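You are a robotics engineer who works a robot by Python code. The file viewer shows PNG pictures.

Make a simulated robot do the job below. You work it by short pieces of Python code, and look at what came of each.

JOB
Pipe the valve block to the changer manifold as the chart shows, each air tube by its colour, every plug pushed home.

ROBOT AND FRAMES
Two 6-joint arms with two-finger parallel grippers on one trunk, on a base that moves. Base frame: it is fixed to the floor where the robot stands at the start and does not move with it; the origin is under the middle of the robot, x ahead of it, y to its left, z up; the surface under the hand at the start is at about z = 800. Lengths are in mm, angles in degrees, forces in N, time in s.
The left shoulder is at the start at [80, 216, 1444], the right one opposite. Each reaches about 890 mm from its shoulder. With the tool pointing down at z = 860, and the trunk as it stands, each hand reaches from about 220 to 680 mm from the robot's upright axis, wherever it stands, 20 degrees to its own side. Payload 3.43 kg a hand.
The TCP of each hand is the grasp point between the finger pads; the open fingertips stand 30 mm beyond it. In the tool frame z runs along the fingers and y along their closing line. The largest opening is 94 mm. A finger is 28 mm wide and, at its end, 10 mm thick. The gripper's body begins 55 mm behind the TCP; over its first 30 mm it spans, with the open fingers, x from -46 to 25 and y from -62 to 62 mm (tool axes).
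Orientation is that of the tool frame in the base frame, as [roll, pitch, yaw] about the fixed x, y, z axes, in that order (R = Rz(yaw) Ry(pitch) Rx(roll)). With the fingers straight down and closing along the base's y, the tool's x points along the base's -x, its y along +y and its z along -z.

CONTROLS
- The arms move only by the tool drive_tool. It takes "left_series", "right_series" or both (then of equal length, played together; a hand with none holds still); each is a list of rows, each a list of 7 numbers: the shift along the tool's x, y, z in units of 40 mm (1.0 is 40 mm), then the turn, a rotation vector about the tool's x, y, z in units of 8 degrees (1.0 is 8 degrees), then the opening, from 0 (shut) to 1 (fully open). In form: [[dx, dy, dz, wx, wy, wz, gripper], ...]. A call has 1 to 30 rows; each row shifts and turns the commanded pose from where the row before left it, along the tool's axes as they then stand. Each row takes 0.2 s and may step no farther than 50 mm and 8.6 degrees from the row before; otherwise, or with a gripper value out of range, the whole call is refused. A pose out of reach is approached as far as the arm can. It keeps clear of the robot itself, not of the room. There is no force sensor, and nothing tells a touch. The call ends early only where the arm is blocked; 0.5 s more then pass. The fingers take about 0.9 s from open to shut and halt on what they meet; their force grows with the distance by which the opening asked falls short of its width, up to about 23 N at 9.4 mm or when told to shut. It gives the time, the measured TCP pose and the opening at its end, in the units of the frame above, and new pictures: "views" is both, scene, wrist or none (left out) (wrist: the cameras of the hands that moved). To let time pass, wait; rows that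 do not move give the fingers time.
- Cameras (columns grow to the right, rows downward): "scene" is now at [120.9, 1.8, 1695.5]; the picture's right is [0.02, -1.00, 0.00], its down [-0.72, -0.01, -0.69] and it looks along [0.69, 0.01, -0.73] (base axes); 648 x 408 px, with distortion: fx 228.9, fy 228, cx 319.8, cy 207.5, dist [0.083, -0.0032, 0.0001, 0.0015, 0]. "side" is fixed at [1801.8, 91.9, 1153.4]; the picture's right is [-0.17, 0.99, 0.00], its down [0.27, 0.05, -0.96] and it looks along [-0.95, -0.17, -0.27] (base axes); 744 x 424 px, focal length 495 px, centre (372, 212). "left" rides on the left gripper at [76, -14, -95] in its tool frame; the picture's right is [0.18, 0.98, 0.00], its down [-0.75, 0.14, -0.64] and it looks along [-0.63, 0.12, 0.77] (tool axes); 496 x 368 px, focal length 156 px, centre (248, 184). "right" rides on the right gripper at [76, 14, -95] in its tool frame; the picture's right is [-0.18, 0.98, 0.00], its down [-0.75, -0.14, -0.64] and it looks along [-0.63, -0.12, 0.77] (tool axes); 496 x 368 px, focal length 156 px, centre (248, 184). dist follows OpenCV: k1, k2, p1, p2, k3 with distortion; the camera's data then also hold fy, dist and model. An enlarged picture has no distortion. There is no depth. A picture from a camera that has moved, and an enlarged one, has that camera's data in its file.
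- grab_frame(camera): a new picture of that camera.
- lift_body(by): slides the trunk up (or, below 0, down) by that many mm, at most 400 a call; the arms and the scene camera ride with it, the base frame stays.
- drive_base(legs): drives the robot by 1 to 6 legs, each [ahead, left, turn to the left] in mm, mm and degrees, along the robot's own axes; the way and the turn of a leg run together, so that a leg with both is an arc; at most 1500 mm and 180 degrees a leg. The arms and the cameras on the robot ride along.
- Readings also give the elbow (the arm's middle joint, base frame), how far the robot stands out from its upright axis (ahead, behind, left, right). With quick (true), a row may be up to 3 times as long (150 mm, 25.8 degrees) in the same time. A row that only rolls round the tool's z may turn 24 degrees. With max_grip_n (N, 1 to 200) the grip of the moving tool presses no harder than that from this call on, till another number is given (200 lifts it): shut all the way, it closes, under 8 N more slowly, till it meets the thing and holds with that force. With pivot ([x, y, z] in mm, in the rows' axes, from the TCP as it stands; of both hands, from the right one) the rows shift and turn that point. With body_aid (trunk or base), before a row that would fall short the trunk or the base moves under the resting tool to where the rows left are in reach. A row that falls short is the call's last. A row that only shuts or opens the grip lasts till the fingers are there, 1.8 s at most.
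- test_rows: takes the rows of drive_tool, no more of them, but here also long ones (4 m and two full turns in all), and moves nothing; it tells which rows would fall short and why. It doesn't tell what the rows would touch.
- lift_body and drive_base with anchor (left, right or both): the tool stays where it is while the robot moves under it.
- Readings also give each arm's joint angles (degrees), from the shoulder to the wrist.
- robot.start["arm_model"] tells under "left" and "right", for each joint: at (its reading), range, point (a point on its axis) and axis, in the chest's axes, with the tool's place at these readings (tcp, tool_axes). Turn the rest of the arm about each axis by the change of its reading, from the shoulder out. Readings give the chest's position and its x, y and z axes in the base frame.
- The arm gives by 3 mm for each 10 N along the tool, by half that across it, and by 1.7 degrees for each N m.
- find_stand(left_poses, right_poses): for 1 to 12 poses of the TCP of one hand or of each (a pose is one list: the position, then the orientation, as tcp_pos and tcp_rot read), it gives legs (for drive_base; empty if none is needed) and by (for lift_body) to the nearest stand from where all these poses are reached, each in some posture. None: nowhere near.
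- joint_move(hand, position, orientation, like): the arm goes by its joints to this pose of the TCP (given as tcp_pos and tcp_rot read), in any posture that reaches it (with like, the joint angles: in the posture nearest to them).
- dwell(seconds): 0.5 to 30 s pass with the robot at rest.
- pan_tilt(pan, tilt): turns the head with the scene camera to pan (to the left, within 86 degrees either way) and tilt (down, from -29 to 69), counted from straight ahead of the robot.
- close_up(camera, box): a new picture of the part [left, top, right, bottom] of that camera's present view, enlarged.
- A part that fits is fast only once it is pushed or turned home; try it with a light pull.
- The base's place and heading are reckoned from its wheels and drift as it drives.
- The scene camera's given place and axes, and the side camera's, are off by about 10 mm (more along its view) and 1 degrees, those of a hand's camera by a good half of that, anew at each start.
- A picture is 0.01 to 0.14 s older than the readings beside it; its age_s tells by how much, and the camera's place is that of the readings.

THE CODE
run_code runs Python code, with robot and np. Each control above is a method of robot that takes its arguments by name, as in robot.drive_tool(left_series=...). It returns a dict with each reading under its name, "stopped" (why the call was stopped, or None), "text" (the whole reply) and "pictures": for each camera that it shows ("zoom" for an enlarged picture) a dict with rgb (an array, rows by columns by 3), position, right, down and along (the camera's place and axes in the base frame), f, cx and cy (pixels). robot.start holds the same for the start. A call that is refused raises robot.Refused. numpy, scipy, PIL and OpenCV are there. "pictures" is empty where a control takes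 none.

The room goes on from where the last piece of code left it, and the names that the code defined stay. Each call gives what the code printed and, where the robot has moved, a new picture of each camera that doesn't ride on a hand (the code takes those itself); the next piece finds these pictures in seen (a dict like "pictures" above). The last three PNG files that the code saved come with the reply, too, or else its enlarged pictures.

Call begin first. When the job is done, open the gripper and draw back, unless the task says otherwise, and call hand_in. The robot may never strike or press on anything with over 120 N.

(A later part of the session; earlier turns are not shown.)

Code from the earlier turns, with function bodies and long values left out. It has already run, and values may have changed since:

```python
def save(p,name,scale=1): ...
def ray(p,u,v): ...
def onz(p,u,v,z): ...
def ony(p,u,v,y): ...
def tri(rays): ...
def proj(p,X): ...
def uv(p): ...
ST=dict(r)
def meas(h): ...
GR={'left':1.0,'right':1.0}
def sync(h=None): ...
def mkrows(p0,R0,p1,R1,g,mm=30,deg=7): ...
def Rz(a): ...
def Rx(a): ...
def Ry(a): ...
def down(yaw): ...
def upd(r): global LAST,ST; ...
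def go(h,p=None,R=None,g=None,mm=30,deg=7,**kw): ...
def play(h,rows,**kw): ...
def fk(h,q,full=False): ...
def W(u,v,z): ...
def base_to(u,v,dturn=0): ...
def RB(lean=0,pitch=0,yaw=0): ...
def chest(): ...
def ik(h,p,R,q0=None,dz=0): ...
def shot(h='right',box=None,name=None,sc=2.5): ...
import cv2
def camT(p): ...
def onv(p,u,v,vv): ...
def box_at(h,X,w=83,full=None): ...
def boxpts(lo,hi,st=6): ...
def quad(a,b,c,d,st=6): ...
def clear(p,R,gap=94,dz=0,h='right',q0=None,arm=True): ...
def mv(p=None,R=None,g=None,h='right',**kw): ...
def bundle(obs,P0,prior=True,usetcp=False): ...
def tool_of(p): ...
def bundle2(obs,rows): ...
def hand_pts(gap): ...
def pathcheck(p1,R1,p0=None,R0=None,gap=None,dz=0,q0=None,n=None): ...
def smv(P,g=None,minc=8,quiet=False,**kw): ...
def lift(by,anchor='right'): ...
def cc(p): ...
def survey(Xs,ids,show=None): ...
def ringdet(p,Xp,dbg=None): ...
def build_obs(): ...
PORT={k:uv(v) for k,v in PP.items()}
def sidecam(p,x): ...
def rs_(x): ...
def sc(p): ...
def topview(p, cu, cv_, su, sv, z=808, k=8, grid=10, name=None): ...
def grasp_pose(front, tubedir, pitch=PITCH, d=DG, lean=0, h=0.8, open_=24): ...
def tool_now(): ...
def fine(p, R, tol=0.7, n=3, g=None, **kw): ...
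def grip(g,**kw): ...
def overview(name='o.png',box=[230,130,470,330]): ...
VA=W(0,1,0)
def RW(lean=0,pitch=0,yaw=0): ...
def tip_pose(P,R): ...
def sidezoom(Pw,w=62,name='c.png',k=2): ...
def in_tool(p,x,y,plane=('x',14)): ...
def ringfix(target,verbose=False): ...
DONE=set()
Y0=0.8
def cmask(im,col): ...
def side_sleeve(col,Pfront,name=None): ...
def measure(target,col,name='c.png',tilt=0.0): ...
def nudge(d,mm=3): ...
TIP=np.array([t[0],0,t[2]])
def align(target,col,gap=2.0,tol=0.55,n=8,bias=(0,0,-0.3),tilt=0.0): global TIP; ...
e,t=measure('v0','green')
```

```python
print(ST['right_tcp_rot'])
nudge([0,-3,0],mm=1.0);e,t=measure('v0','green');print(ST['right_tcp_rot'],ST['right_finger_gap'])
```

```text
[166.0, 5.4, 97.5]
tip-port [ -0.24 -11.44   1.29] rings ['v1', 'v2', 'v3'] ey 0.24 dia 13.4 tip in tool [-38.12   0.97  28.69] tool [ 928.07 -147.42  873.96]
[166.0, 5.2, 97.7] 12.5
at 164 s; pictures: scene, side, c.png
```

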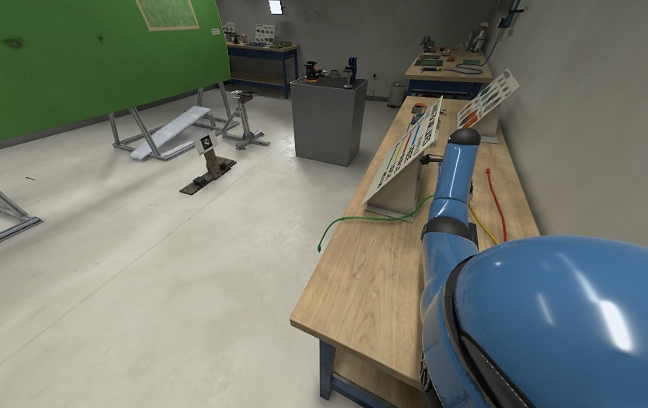

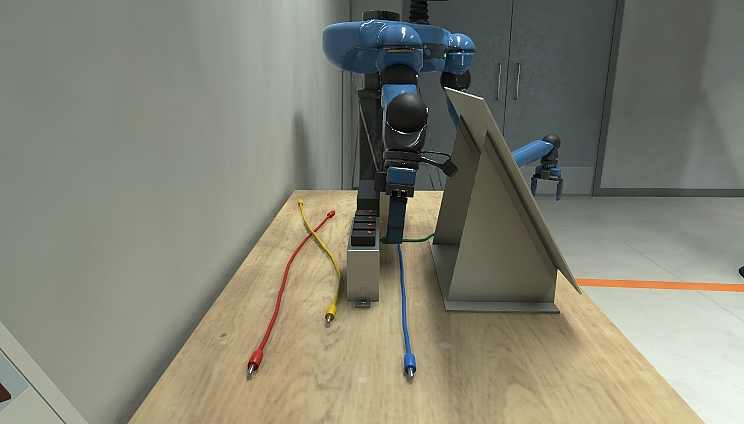

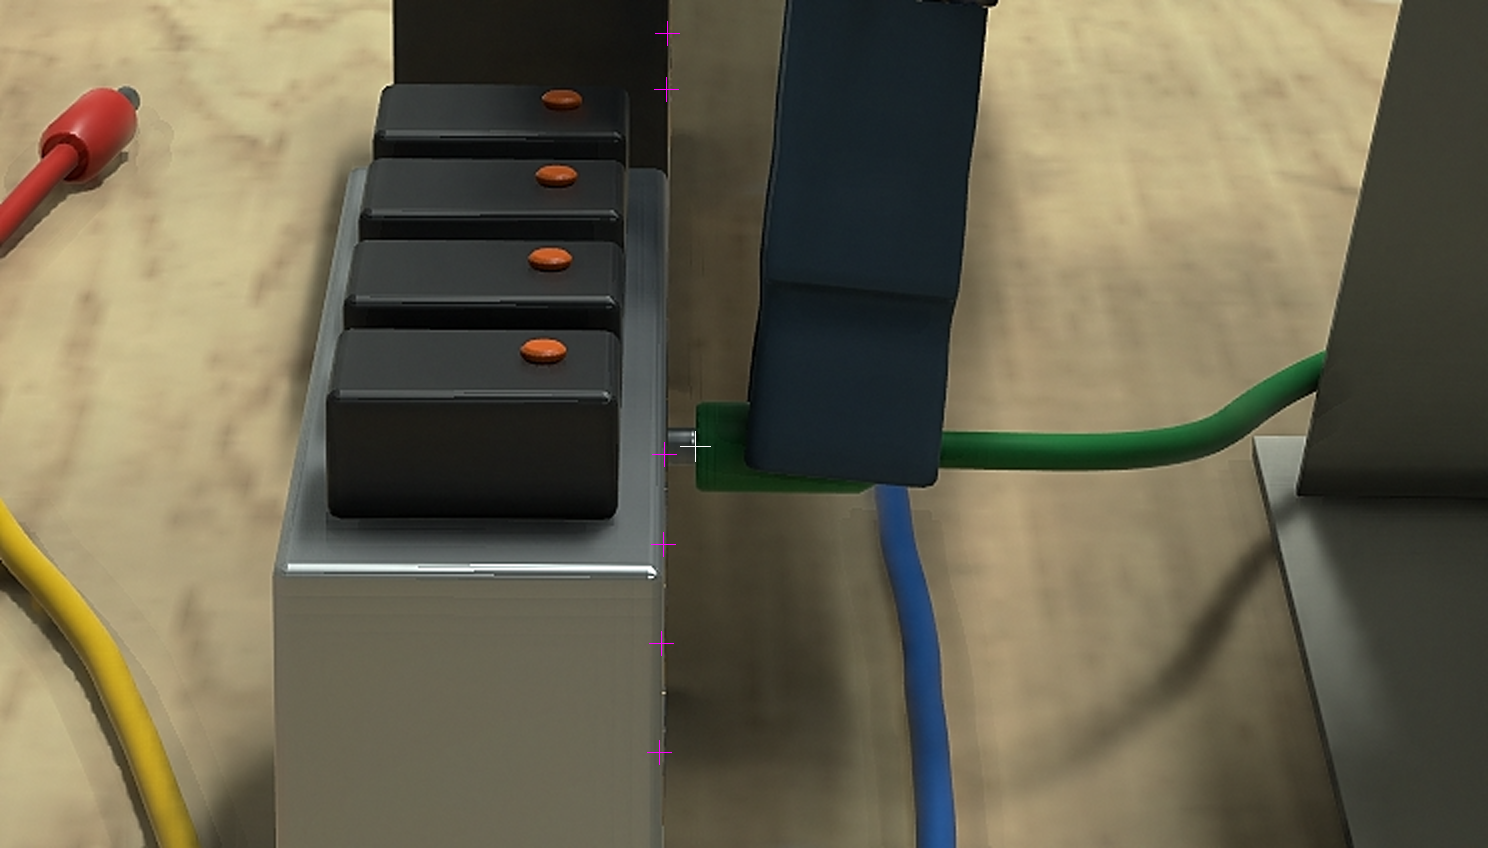

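```python
for i in range(2):
    nudge([0,-3,0],mm=1.0);e,t=measure('v0','green');print(ST['right_tcp_rot'],ST['right_finger_gap'])
    if e[1]<-14.8: break
```

```text
tip-port [ -0.43 -15.55   1.11] rings ['v1', 'v2', 'v3'] ey 0.65 dia 13.6 tip in tool [-38.7    1.39  29.62] tool [ 927.32 -150.82  874.45]
[166.0, 5.2, 97.7] 12.5
at 166 s; pictures: scene, side, c.png
```

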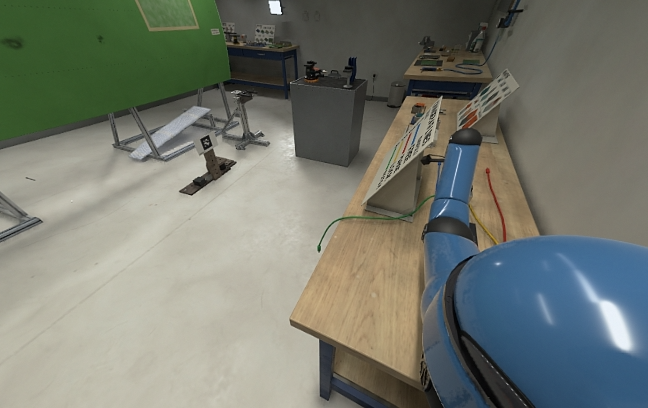

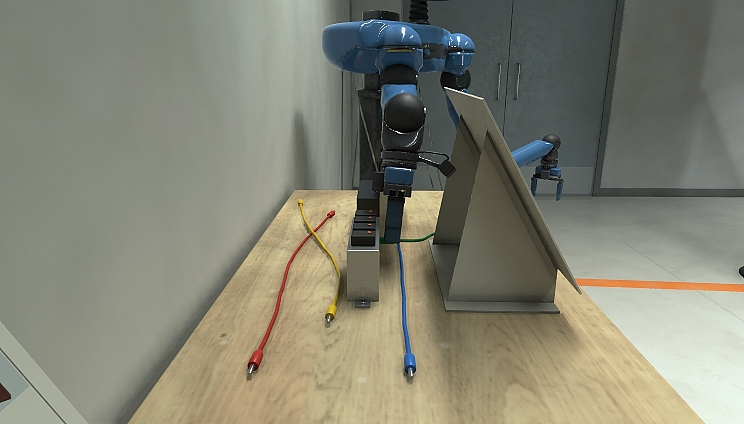

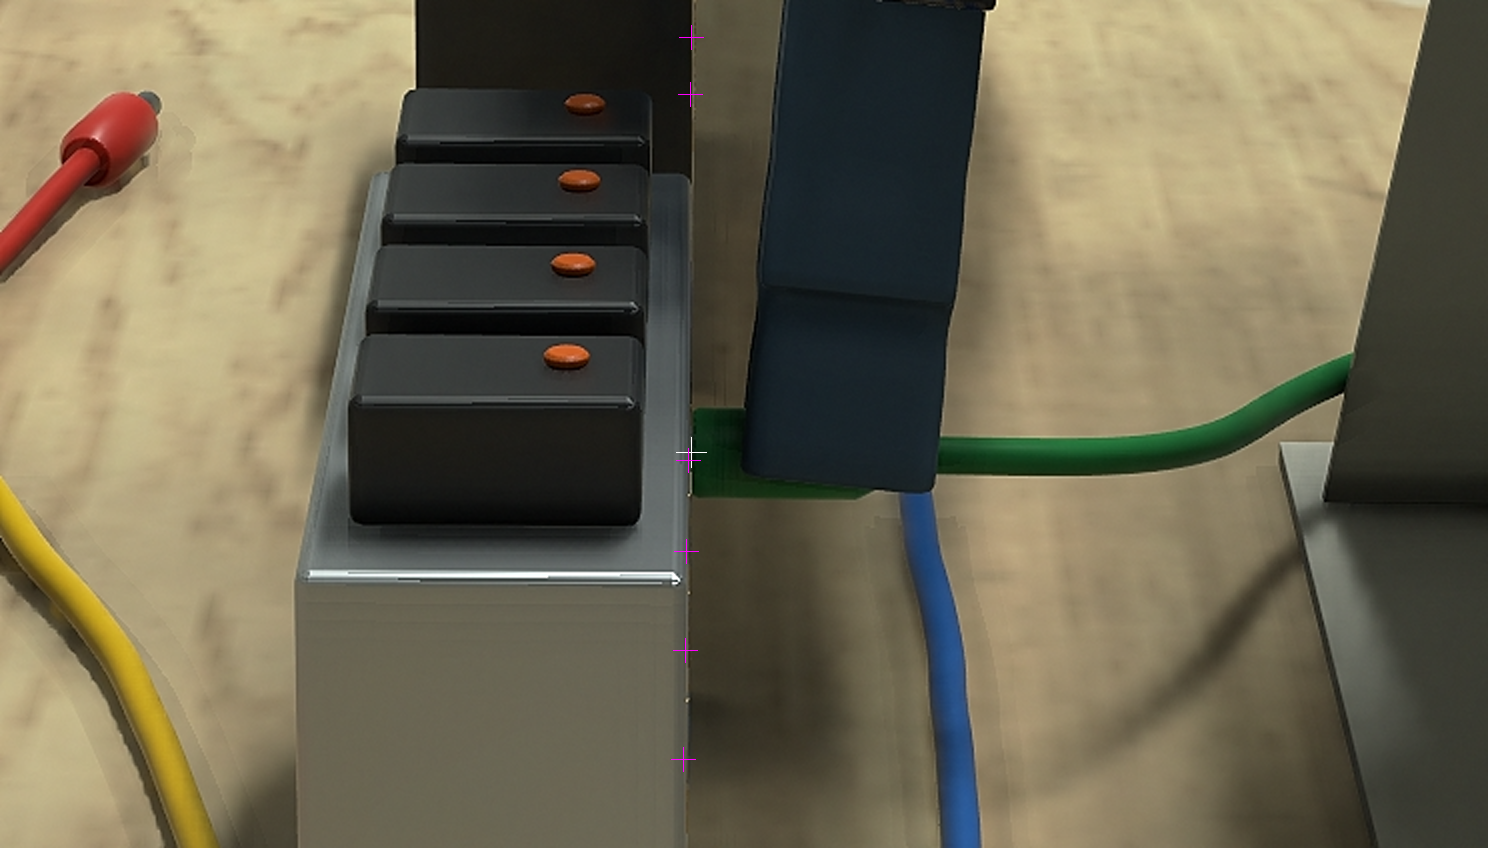

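```python
nudge([0,-1,0],mm=1.0);e,t=measure('v0','green')
for d in(4,3,2):
    nudge([0,d,0],mm=1.0);e,t=measure('v0','green');print(ST['right_tcp_rot'])
```

```text
tip-port [ -0.42 -15.81   1.09] rings ['v1', 'v2', 'v3'] ey 0.63 dia 13.7 tip in tool [-38.94   1.36  29.67] tool [ 927.33 -150.84  874.48]
tip-port [ -0.38 -15.81   1.1 ] rings ['v1', 'v2', 'v3'] ey -0.03 dia 13.7 tip in tool [-38.97   0.75  29.61] tool [ 928.11 -150.75  874.51]
[166.0, 5.3, 97.4]
tip-port [ -0.37 -15.81   1.07] rings ['v1', 'v2', 'v3'] ey 0.19 dia 13.7 tip in tool [-39.     0.99  29.86] tool [ 927.94 -150.51  874.38]
[166.0, 5.7, 97.2]
tip-port [ -0.39 -15.81   1.05] rings ['v1', 'v2', 'v3'] ey 0.36 dia 13.6 tip in tool [-39.26   1.16  29.7 ] tool [ 927.74 -150.17  873.95]
[165.7, 5.9, 97.1]
at 169 s; pictures: scene, side, c.png
```

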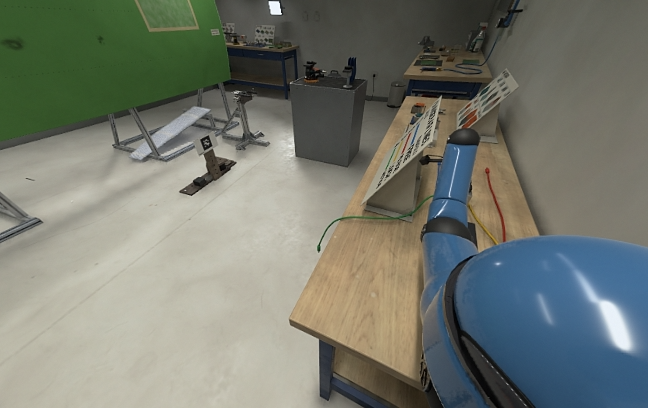

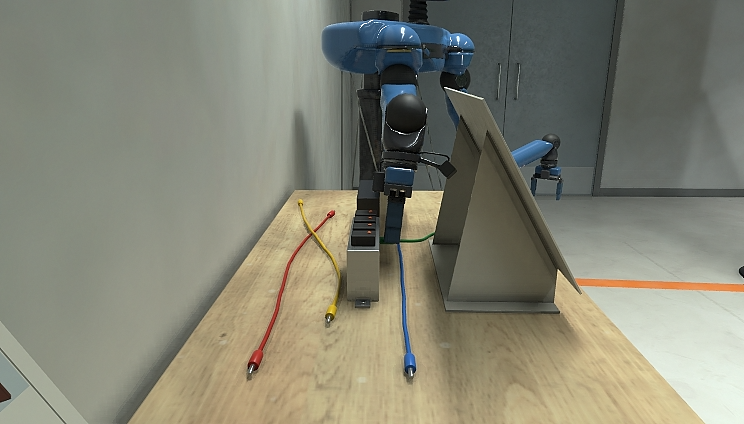

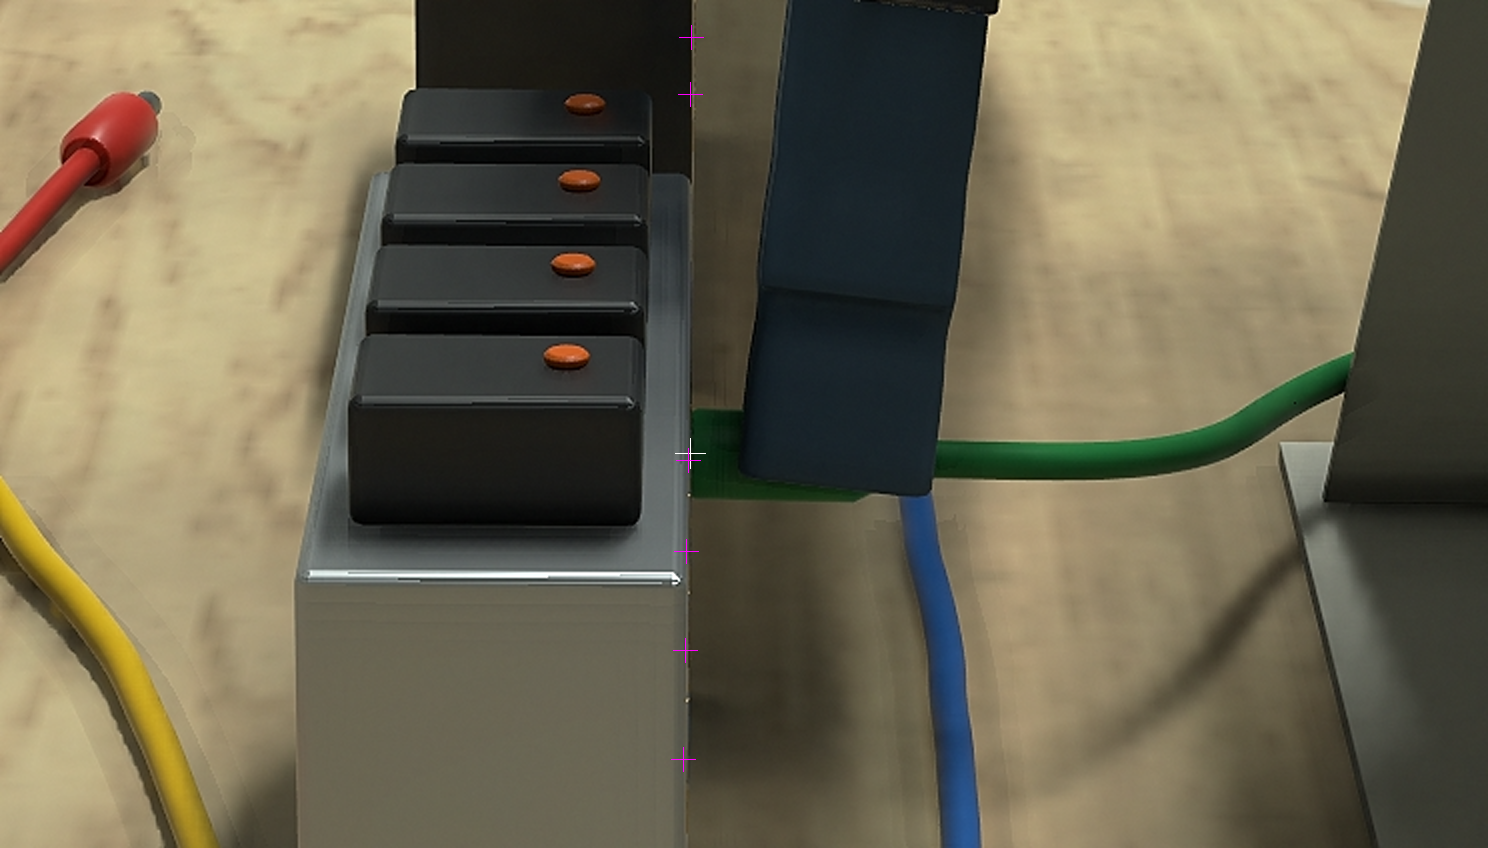

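```python
def release(up=35):
    print('gap',grip(0.25));pt,Rt=meas('right')
    mv(pt-Rt[:,2]*up+VA*4,Rt,mm=8)
nudge([0,-2.5,0],mm=1.0);release()
DONE.add('v0')
a=shot(name='a.png',sc=2);c=sidezoom(W(*(PORT['v0']+[0,20,10])),124,'c.png',1.5)
o=overview('b.png',[200,130,470,380])
```

```text
gap 23.4
at 171 s; pictures: scene, side, a.png, c.png, b.png
```

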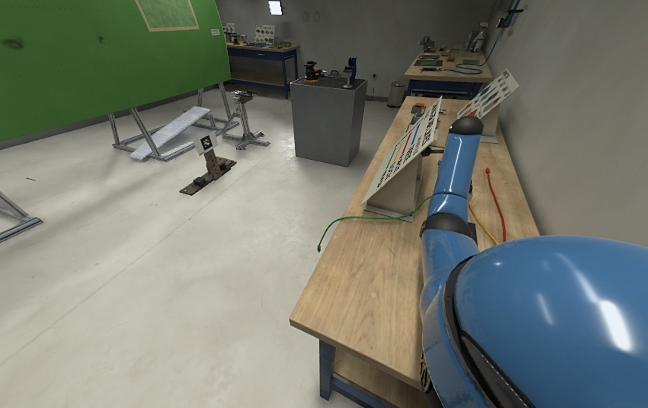

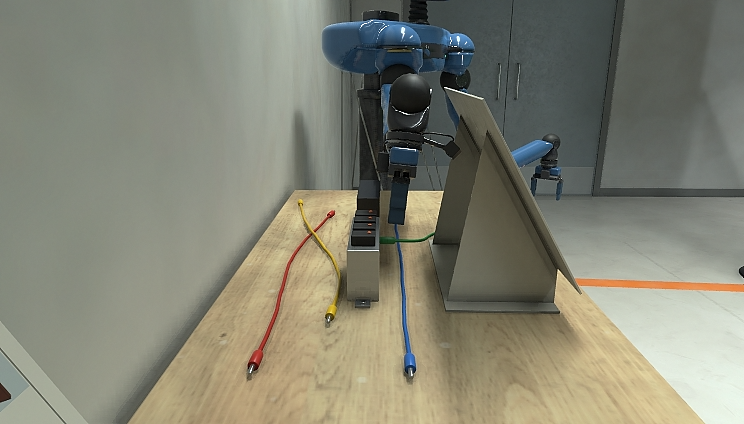

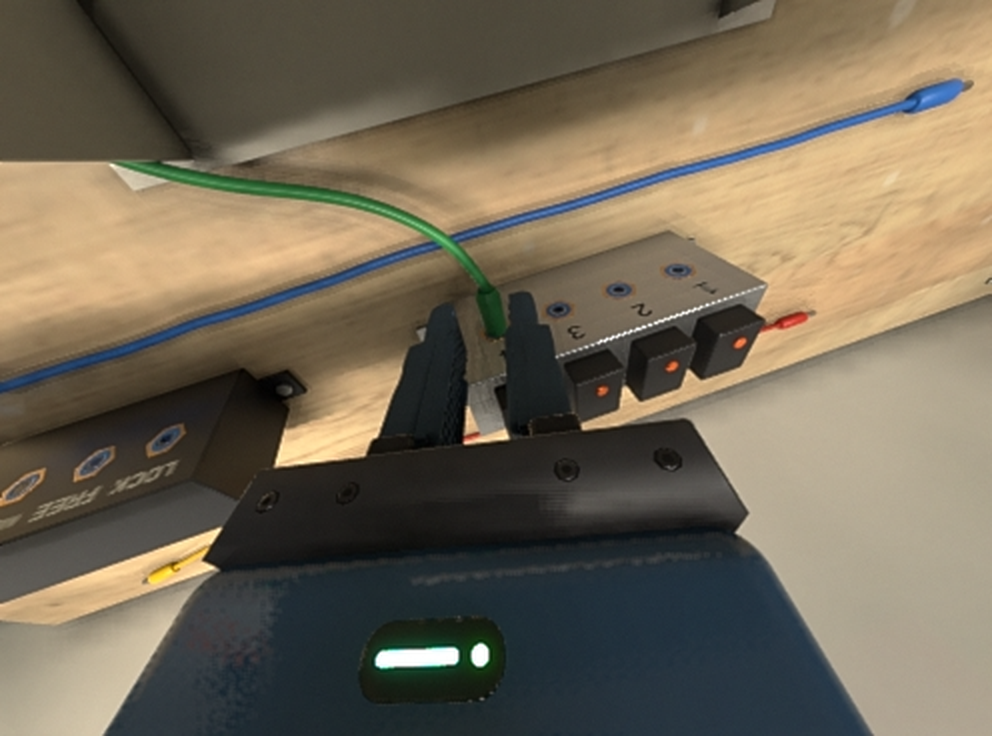

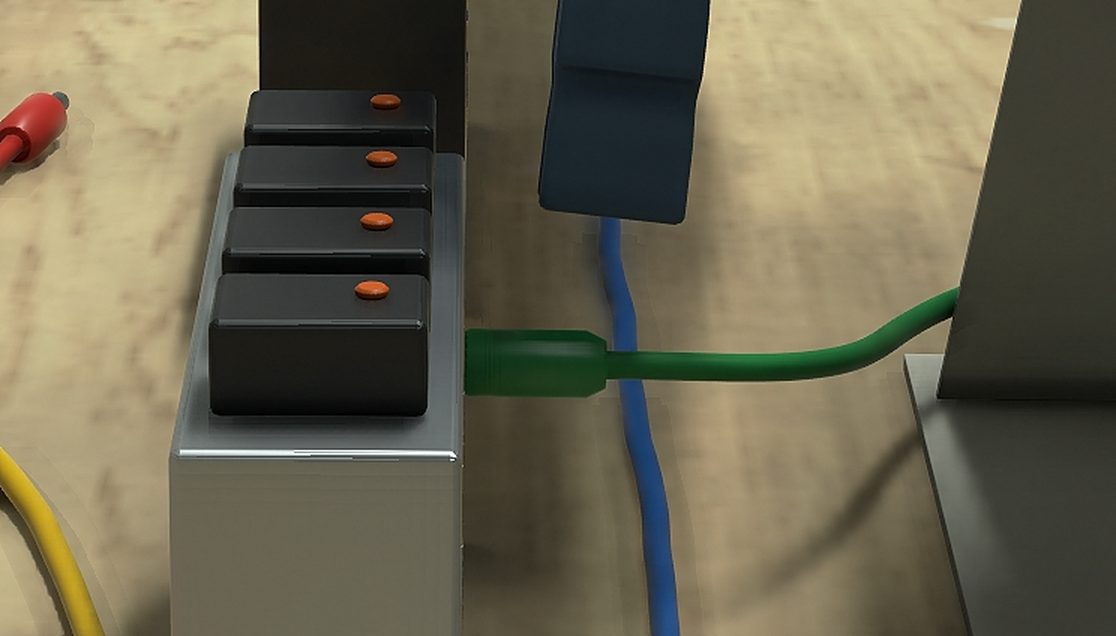

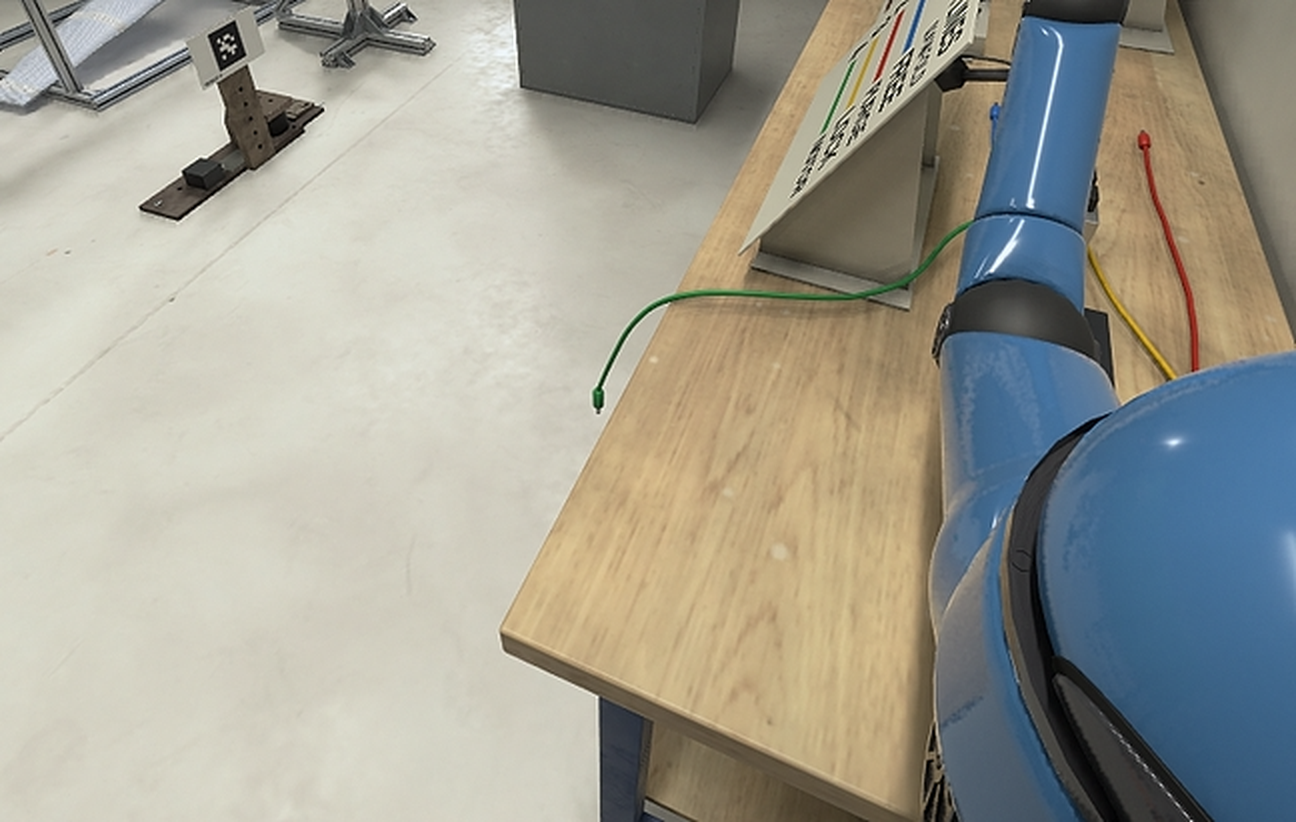

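```python
BIAS={'v':np.array([-0.4,0,1.1]),'m':np.array([0,0,0.])}
def mkTIP(pitch,d=20,s=26): return np.array([0,0,s])+(d+16)*np.array([-np.cos(np.radians(pitch)),0,np.sin(np.radians(pitch))])
for key,lean,pit,dd,dz in(('v3',37,6,22,-70),('v3',37,4,22,-70),('v3',39,6,22,-70),('v2',27,4,20,-40),('v1',17,4,20,0)):
    TIP=mkTIP(pit,dd);R=RW(lean,pit,0)
    for gap in(10,-17): print(key,lean,pit,gap,clear(tip_pose(PORT[key]+[0,gap,1],R),R,14,dz=dz))
def slot_out():
    smv((930,-152,928,RW(22,0,0)),quiet=True);lift(1294-ST['chest position'][2])
    smv((850,-154,935,RW(20,0,0)),quiet=True);lift(150)
    smv((680,-148,935,RW(0,0,0)),quiet=True)
slot_out()
smv((620,-115,935,0,0,0),g=0.27)
for yw in(90,180,262): smv((620,-115,935,0,0,yw),quiet=True)
p,R,s_=grasp_pose((605.5,-137.5),352,pitch=3,d=15,lean=9,h=0.3);print(uv(p),s_,clear(p,R,26))
smv((*(uv(p)+[0,3,25]),R))
full=cc(shot());g1=cc(shot(box=box_at('right',W(620,-139,808),110,full)))
topview(g1,625,-135,100,70,z=807,k=10,name='a.png')
```

```text
v3 37 6 10 {'q': [57, 75, 30, -8, -68, 94], 'ikerr': 0.0, 'chart': 32, 'man': 60, 'valve': 19, 'table': 33, 'wall': 277}
v3 37 6 -17 {'q': [59, 75, 30, -6, -68, 92], 'ikerr': 0.0, 'chart': 55, 'man': 52, 'valve': 5, 'table': 33, 'wall': 270}
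v3 37 4 10 {'q': [58, 75, 31, -5, -69, 93], 'ikerr': 0.0, 'chart': 37, 'man': 57, 'valve': 15, 'table': 34, 'wall': 277}
v3 37 4 -17 {'q': [60, 75, 31, -4, -68, 91], 'ikerr': 0.0, 'chart': 57, 'man': 50, 'valve': 2, 'table': 34, 'wall': 267}
v3 39 6 10 {'q': [57, 72, 36, -8, -69, 94], 'ikerr': 0.0, 'chart': 31, 'man': 44, 'valve': 18, 'table': 33, 'wall': 277}
v3 39 6 -17 {'q': [59, 72, 36, -6, -69, 92], 'ikerr': 0.0, 'chart': 54, 'man': 35, 'valve': 4, 'table': 33, 'wall': 270}
v2 27 4 10 {'q': [58, 72, 36, -5, -81, 92], 'ikerr': 0.0, 'chart': 35, 'man': 64, 'valve': 22, 'table': 36, 'wall': 277}
v2 27 4 -17 {'q': [60, 72, 36, -4, -81, 89], 'ikerr': 0.0, 'chart': 58, 'man': 58, 'valve': 5, 'table': 36, 'wall': 265}
v1 17 4 10 {'q': [58, 69, 37, -4, -89, 91], 'ikerr': 0.0, 'chart': 33, 'man': 85, 'valve': 29, 'table': 39, 'wall': 277}
v1 17 4 -17 {'q': [60, 69, 37, -4, -89, 89], 'ikerr': 0.0, 'chart': 57, 'man': 80, 'valve': 5, 'table': 39, 'wall': 265}
chest [28.7, -81.2, 1292.8] [ 931.48 -151.64  926.8 ] None [61.4, 48.4, 0.0, 55.0, 0.6, -81.4, 87.7]
chest [29.2, -81.6, 1440.1] [ 850.98 -153.49  936.1 ] None [62.2, 31.3, 0.0, 61.5, 1.5, -72.8, 86.3]
[ 618.62 -115.    938.2 ] {'chart': 52, 'man': 36, 'valve': 227, 'table': 104, 'wall': 275} [57.2, 4.2, 0.0, 103.4, -0.1, -107.6, 91.8]
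  pose error [-0.16  3.5  -1.  ] 0.1
[ 622.39 -135.51  835.06] 27.63289372003016 {'q': [56, 7, 81, -8, -93, -169], 'ikerr': 0.0, 'chart': 92, 'man': 9, 'valve': 184, 'table': 0, 'wall': 275}
[ 620.11 -133.74  858.9 ] {'chart': 81, 'man': 14, 'valve': 190, 'table': 25, 'wall': 276} [55.7, 6.0, 0.0, 86.5, -8.3, -97.1, -169.0]
at 192 s; pictures: scene, side, a.png
```

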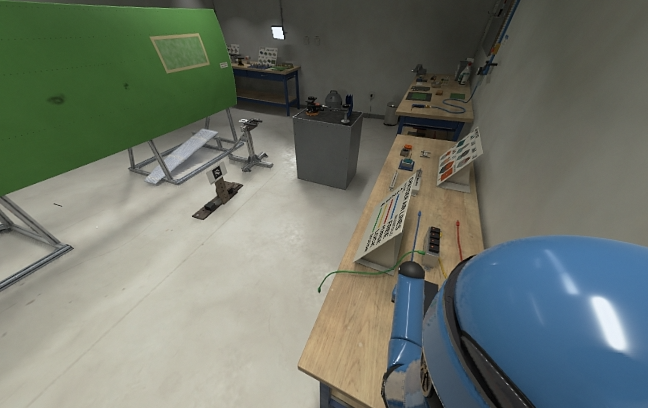

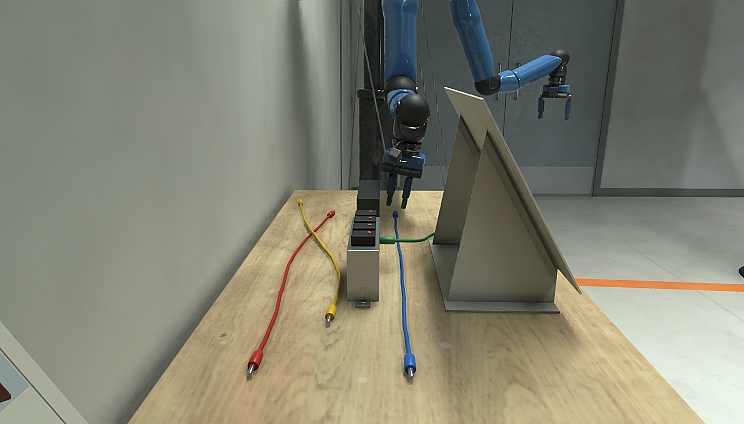

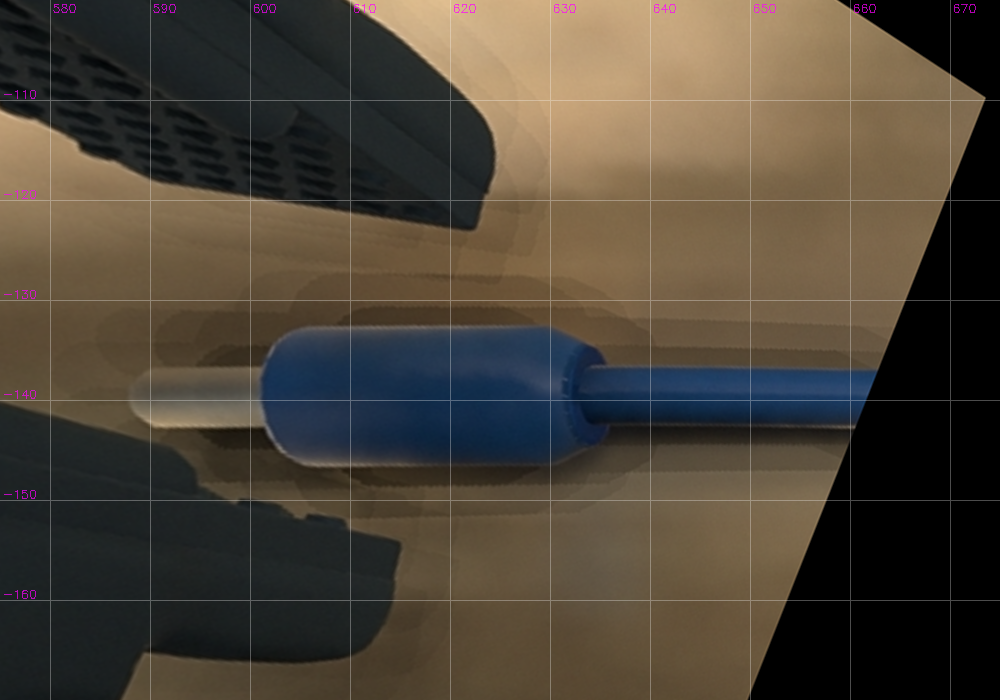

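```python
p,R,s_=grasp_pose((605.3,-137.5),352,pitch=3,d=15,lean=9,h=-0.3)
print(fine(p+[0,0,6],R,n=2));print(fine(p,R,n=1));print(grip(0.0))
smv((600,-115,850,R),minc=-2,mm=10)
smv((540,-70,850,0,3,255),mm=15)
smv((540,-70,835,0,3,255),minc=-2,mm=6)
print(grip(0.3))
smv((540,-70,865,0,6,255),minc=-2,mm=10)
full=cc(shot());g1=cc(shot(box=box_at('right',W(540,-70,808),110,full)))
topview(g1,540,-70,100,70,z=807,k=10,name='a.png')
```

```text
[ 0.01  1.25 -0.12]
[-0.38 -1.06 -0.35]
12.9
[ 599.3  -114.97  851.2 ] {'chart': 94, 'man': 18, 'valve': 198, 'table': 8, 'wall': 276} [52.9, 3.1, 0.0, 88.5, -7.7, -96.5, -166.5]
[540.05 -70.5  847.7 ] {'chart': 124, 'man': 36, 'valve': 246, 'table': 18, 'wall': 276} [49.4, -6.6, 0.0, 99.0, 1.3, -95.2, -155.0]
[540.73 -70.7  836.9 ] {'chart': 152, 'man': 50, 'valve': 277, 'table': 3, 'wall': 275} [49.4, -6.4, 0.0, 96.7, 1.3, -93.0, -155.1]
28.4
[539.3  -68.77 865.4 ] {'chart': 142, 'man': 58, 'valve': 277, 'table': 19, 'wall': 276} [49.5, -5.3, 0.0, 100.5, 2.3, -100.7, -155.3]
at 201 s; pictures: scene, side, a.png
```

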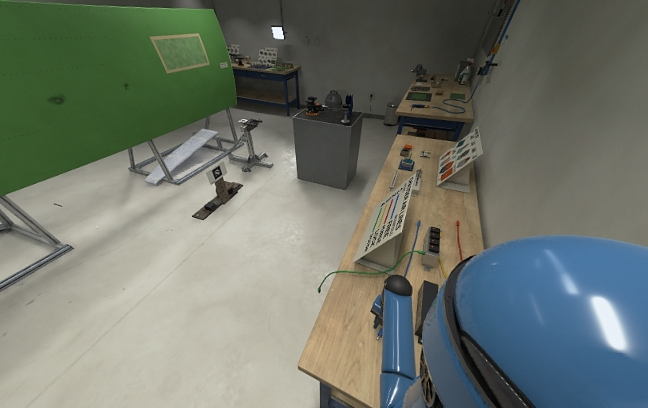

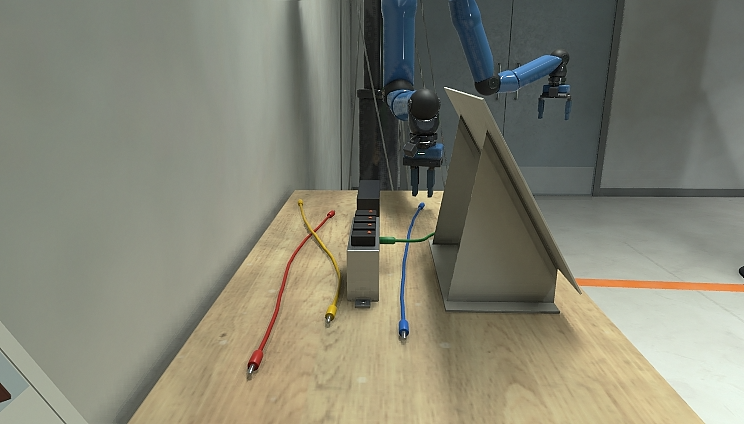

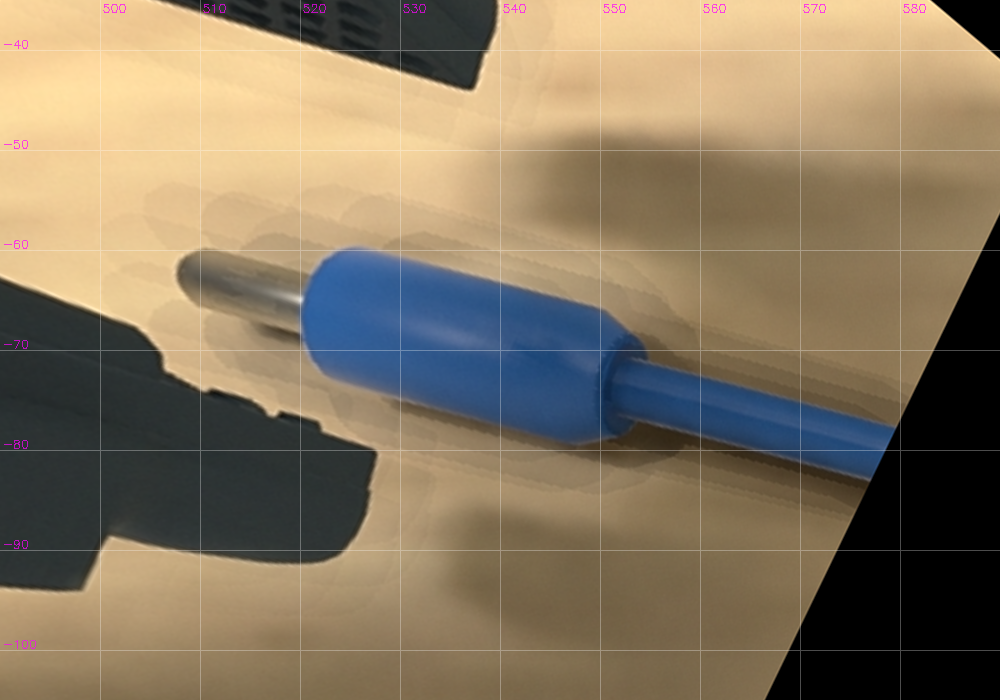

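```python
TZ=799.5
def pick(front,tubedir,pitch=6,d=21,h=0.3,lean=0):
    global TIP
    p,R,s_=grasp_pose(front,tubedir,pitch=pitch,d=d,h=h,lean=lean)
    print(clear(p,R,ST['right_finger_gap']))
    e1=fine(p+[0,0,6],R,n=2);e2=fine(p,R,n=1)
    if e2[2]>0.8: nudge([0,0,-e2[2]]);e2=uv(tool_now()[0]-p)
    g=grip(0.0);print('pick err',e2,'gap',g)
    TIP=mkTIP(pitch,d+e2[0]*np.cos(np.radians(tubedir))+e2[1]*np.sin(np.radians(tubedir)),s_+e2[2])
    return g
pick((524,-66.2),360-14.5,pitch=6,d=22)
a=shot(box=[190,110,300,230],name='a.png',sc=1.5)
smv((540,-70,880,0,6,255),minc=-3,mm=12)
smv((440,0,880,0,6,250),mm=20)
smv((350,70,890,0,6,246),mm=20)
smv((270,180,900,0,6,240),mm=20)
upd(robot.pan_tilt(pan=-35,tilt=50))
o=overview('b.png');c=shot('side',box=[330,130,500,330],name='c.png',sc=1.5)
```

```text
{'q': [50, -4, 93, 2, -95, -157], 'ikerr': 0.0, 'chart': 140, 'man': 43, 'valve': 264, 'table': 0, 'wall': 277}
pick err [-0.06  0.99 -0.58] gap 12.6
[540.98 -71.05 879.7 ] {'chart': 136, 'man': 56, 'valve': 271, 'table': 25, 'wall': 277} [50.3, -5.3, 0.0, 103.4, 2.7, -103.6, -155.9]
[439.87  -1.25 882.1 ] {'chart': 145, 'man': 87, 'valve': 307, 'table': 49, 'wall': 242} [30.7, -17.4, 0.0, 114.4, 4.4, -100.6, -131.0]
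[348.92  68.81 890.1 ] {'chart': 218, 'man': 160, 'valve': 423, 'table': 53, 'wall': 200} [3.6, -21.0, 0.0, 118.2, 6.1, -98.0, -99.4]
  pose error [-2.17  3.33 -0.9 ] 0.2
[268.36 183.62 899.1 ] {'chart': 303, 'man': 264, 'valve': 529, 'table': 61, 'wall': 203} [-22.2, -8.4, 0.0, 109.7, 5.7, -99.1, -67.8]
at 212 s; pictures: scene, side, a.png, b.png, c.png
```

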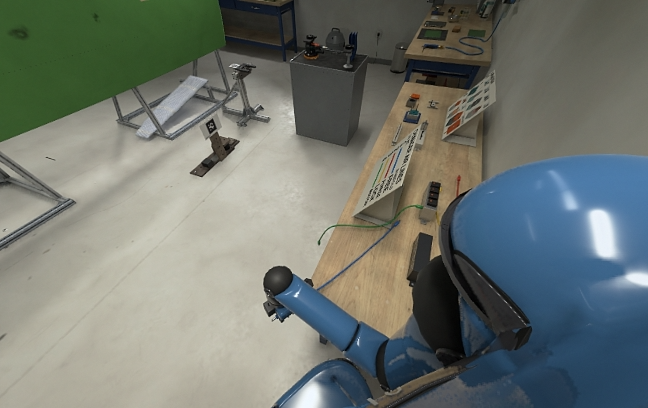

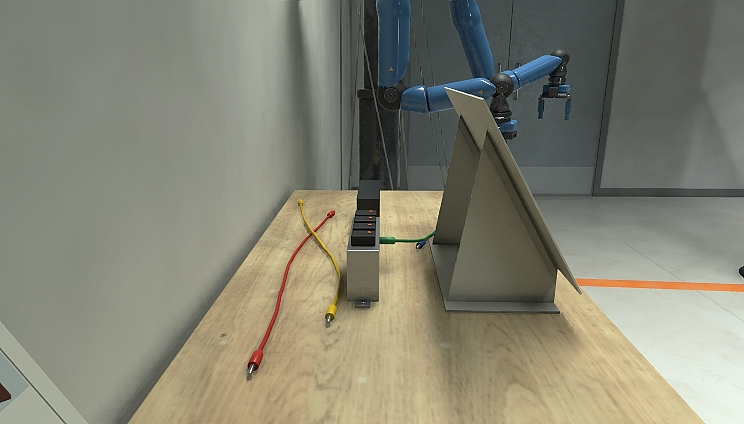

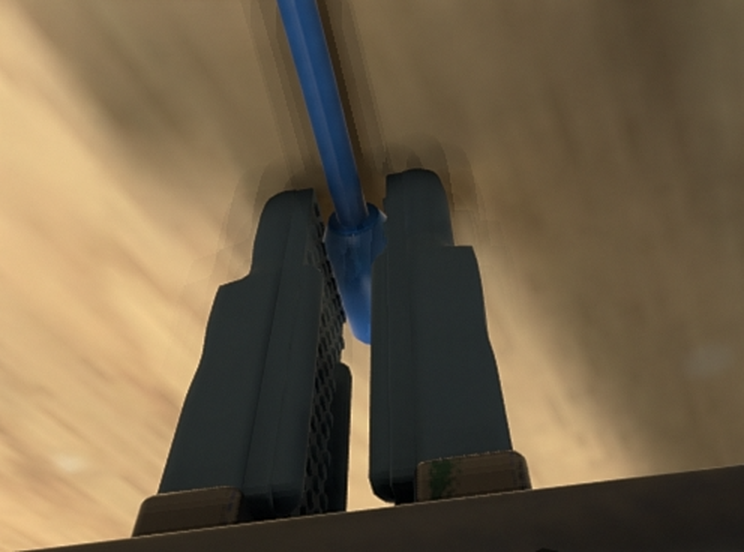

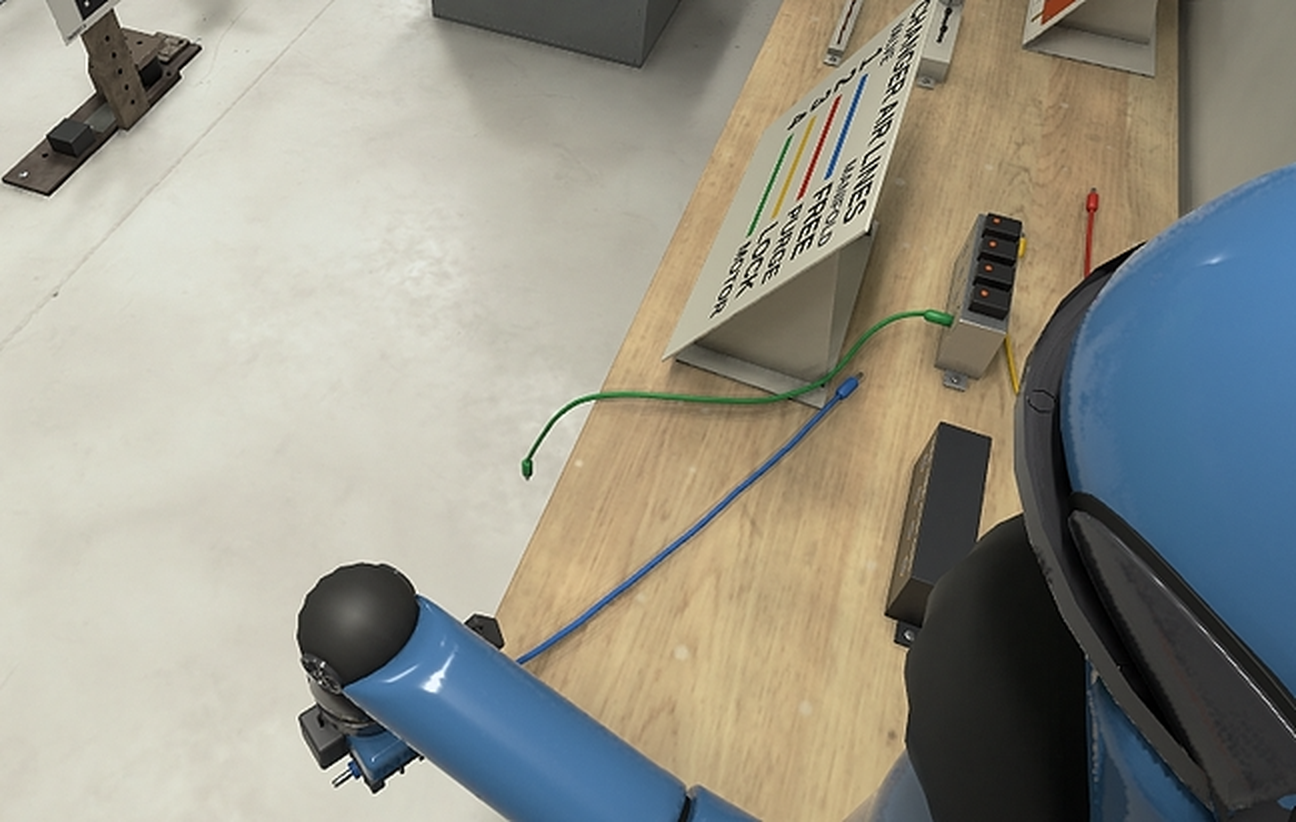

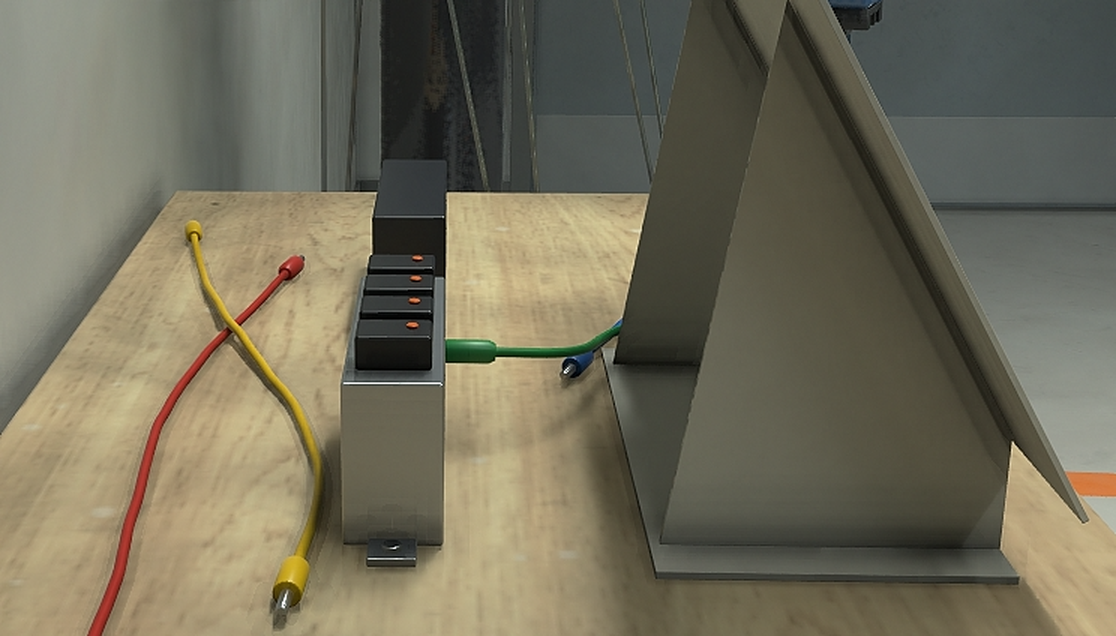

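```python
smv((150,270,940,0,6,238),mm=20,quiet=True)
lift(60,None)
smv((40,330,1010,0,6,236),mm=20,quiet=True)
smv((220,420,1000,0,6,200),mm=20,quiet=True)
o=overview('a.png')
smv((430,380,980,0,6,165),mm=20,quiet=True)
smv((590,250,970,0,6,135),mm=20,quiet=True)
o=overview('b.png')
```

```text
chest [28.6, -81.1, 1504.5] [150.72 268.29 997.2 ] None [-41.7, 6.2, 0.0, 100.1, 4.6, -102.4, -46.2]
at 225 s; pictures: scene, side, a.png, b.png
```

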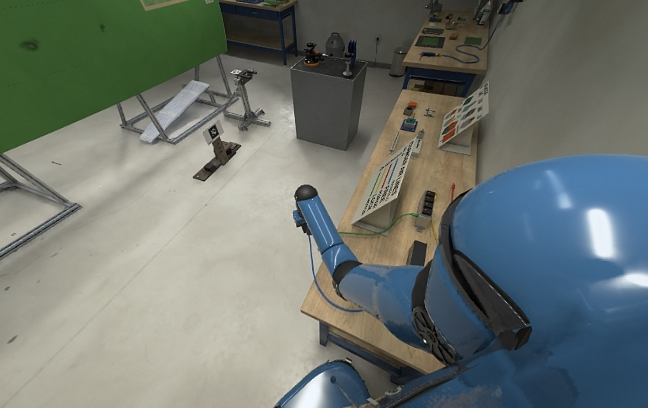

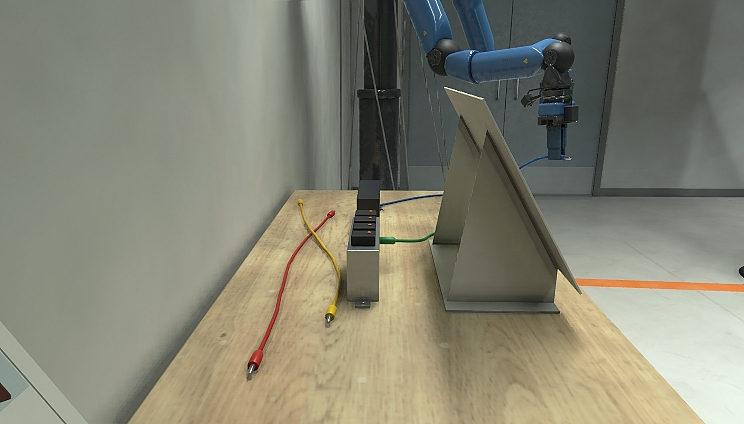

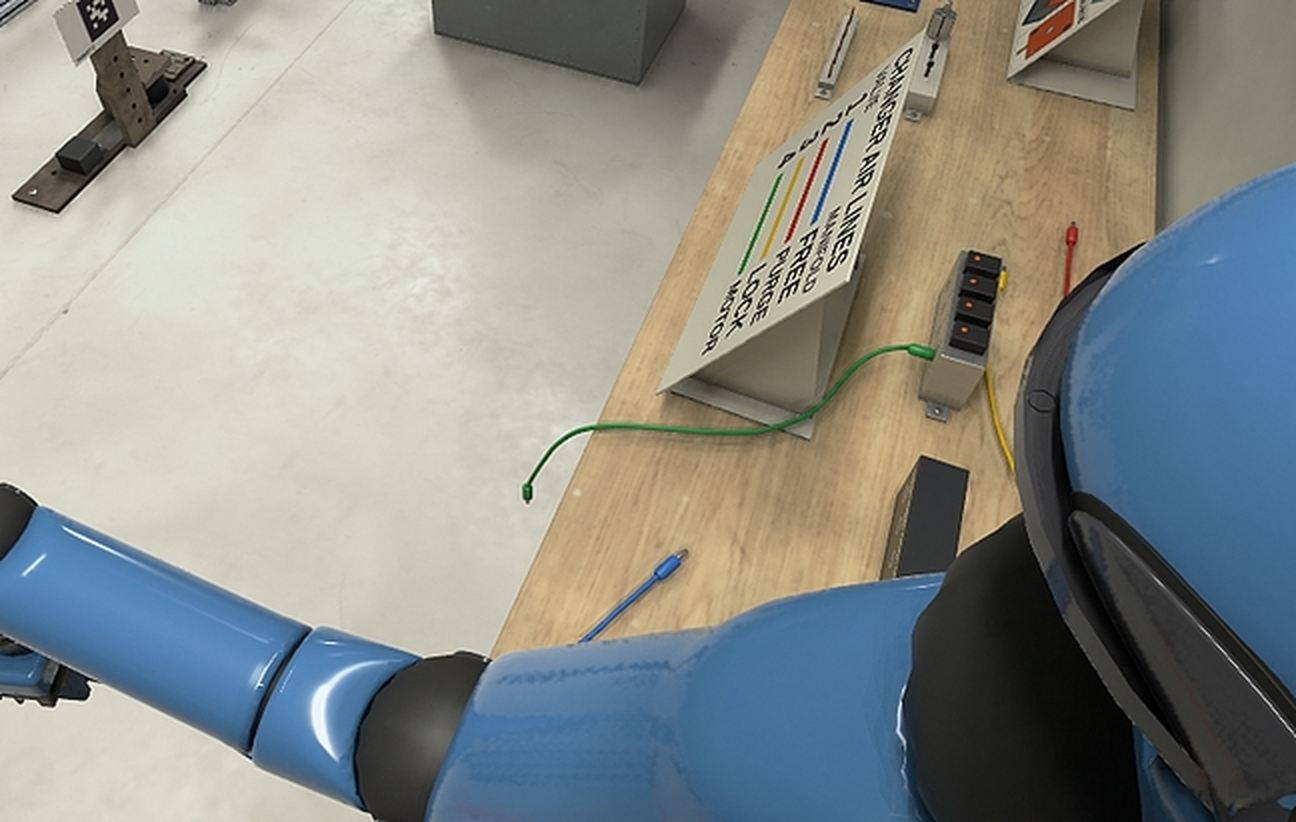

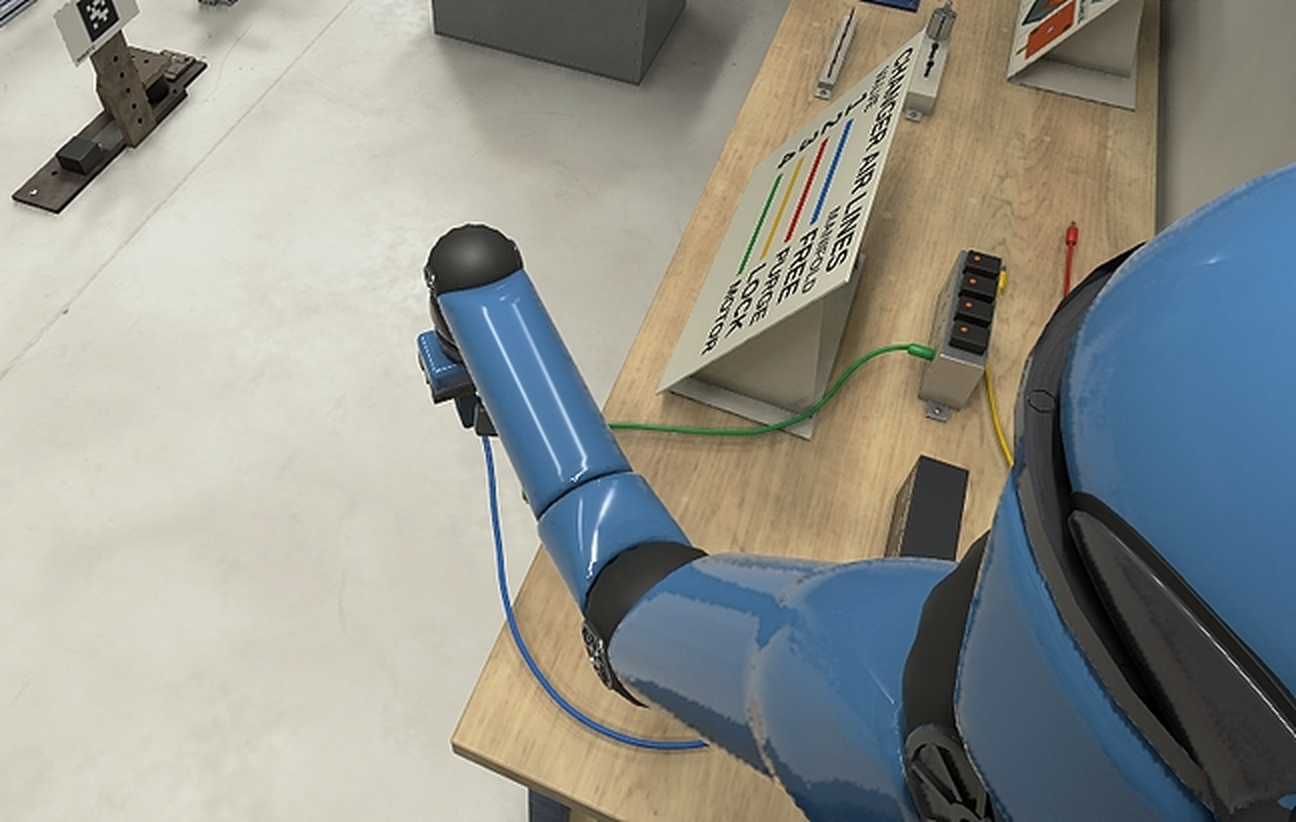

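```python
c=shot('side',box=[330,150,470,260],name='c.png',sc=1.5)
smv((665,130,975,0,6,125),mm=20,quiet=True)
o=overview('a.png',[230,150,470,380])
smv((670,0,985,0,6,115),mm=20,quiet=True)
o=overview('b.png',[230,150,470,380])
```

```text
pose error [2.72 3.01 1.4 ] 0.1
  pose error [-1.69 -3.74 -0.9 ] 0.1
at 229 s; pictures: scene, side, c.png, a.png, b.png
```

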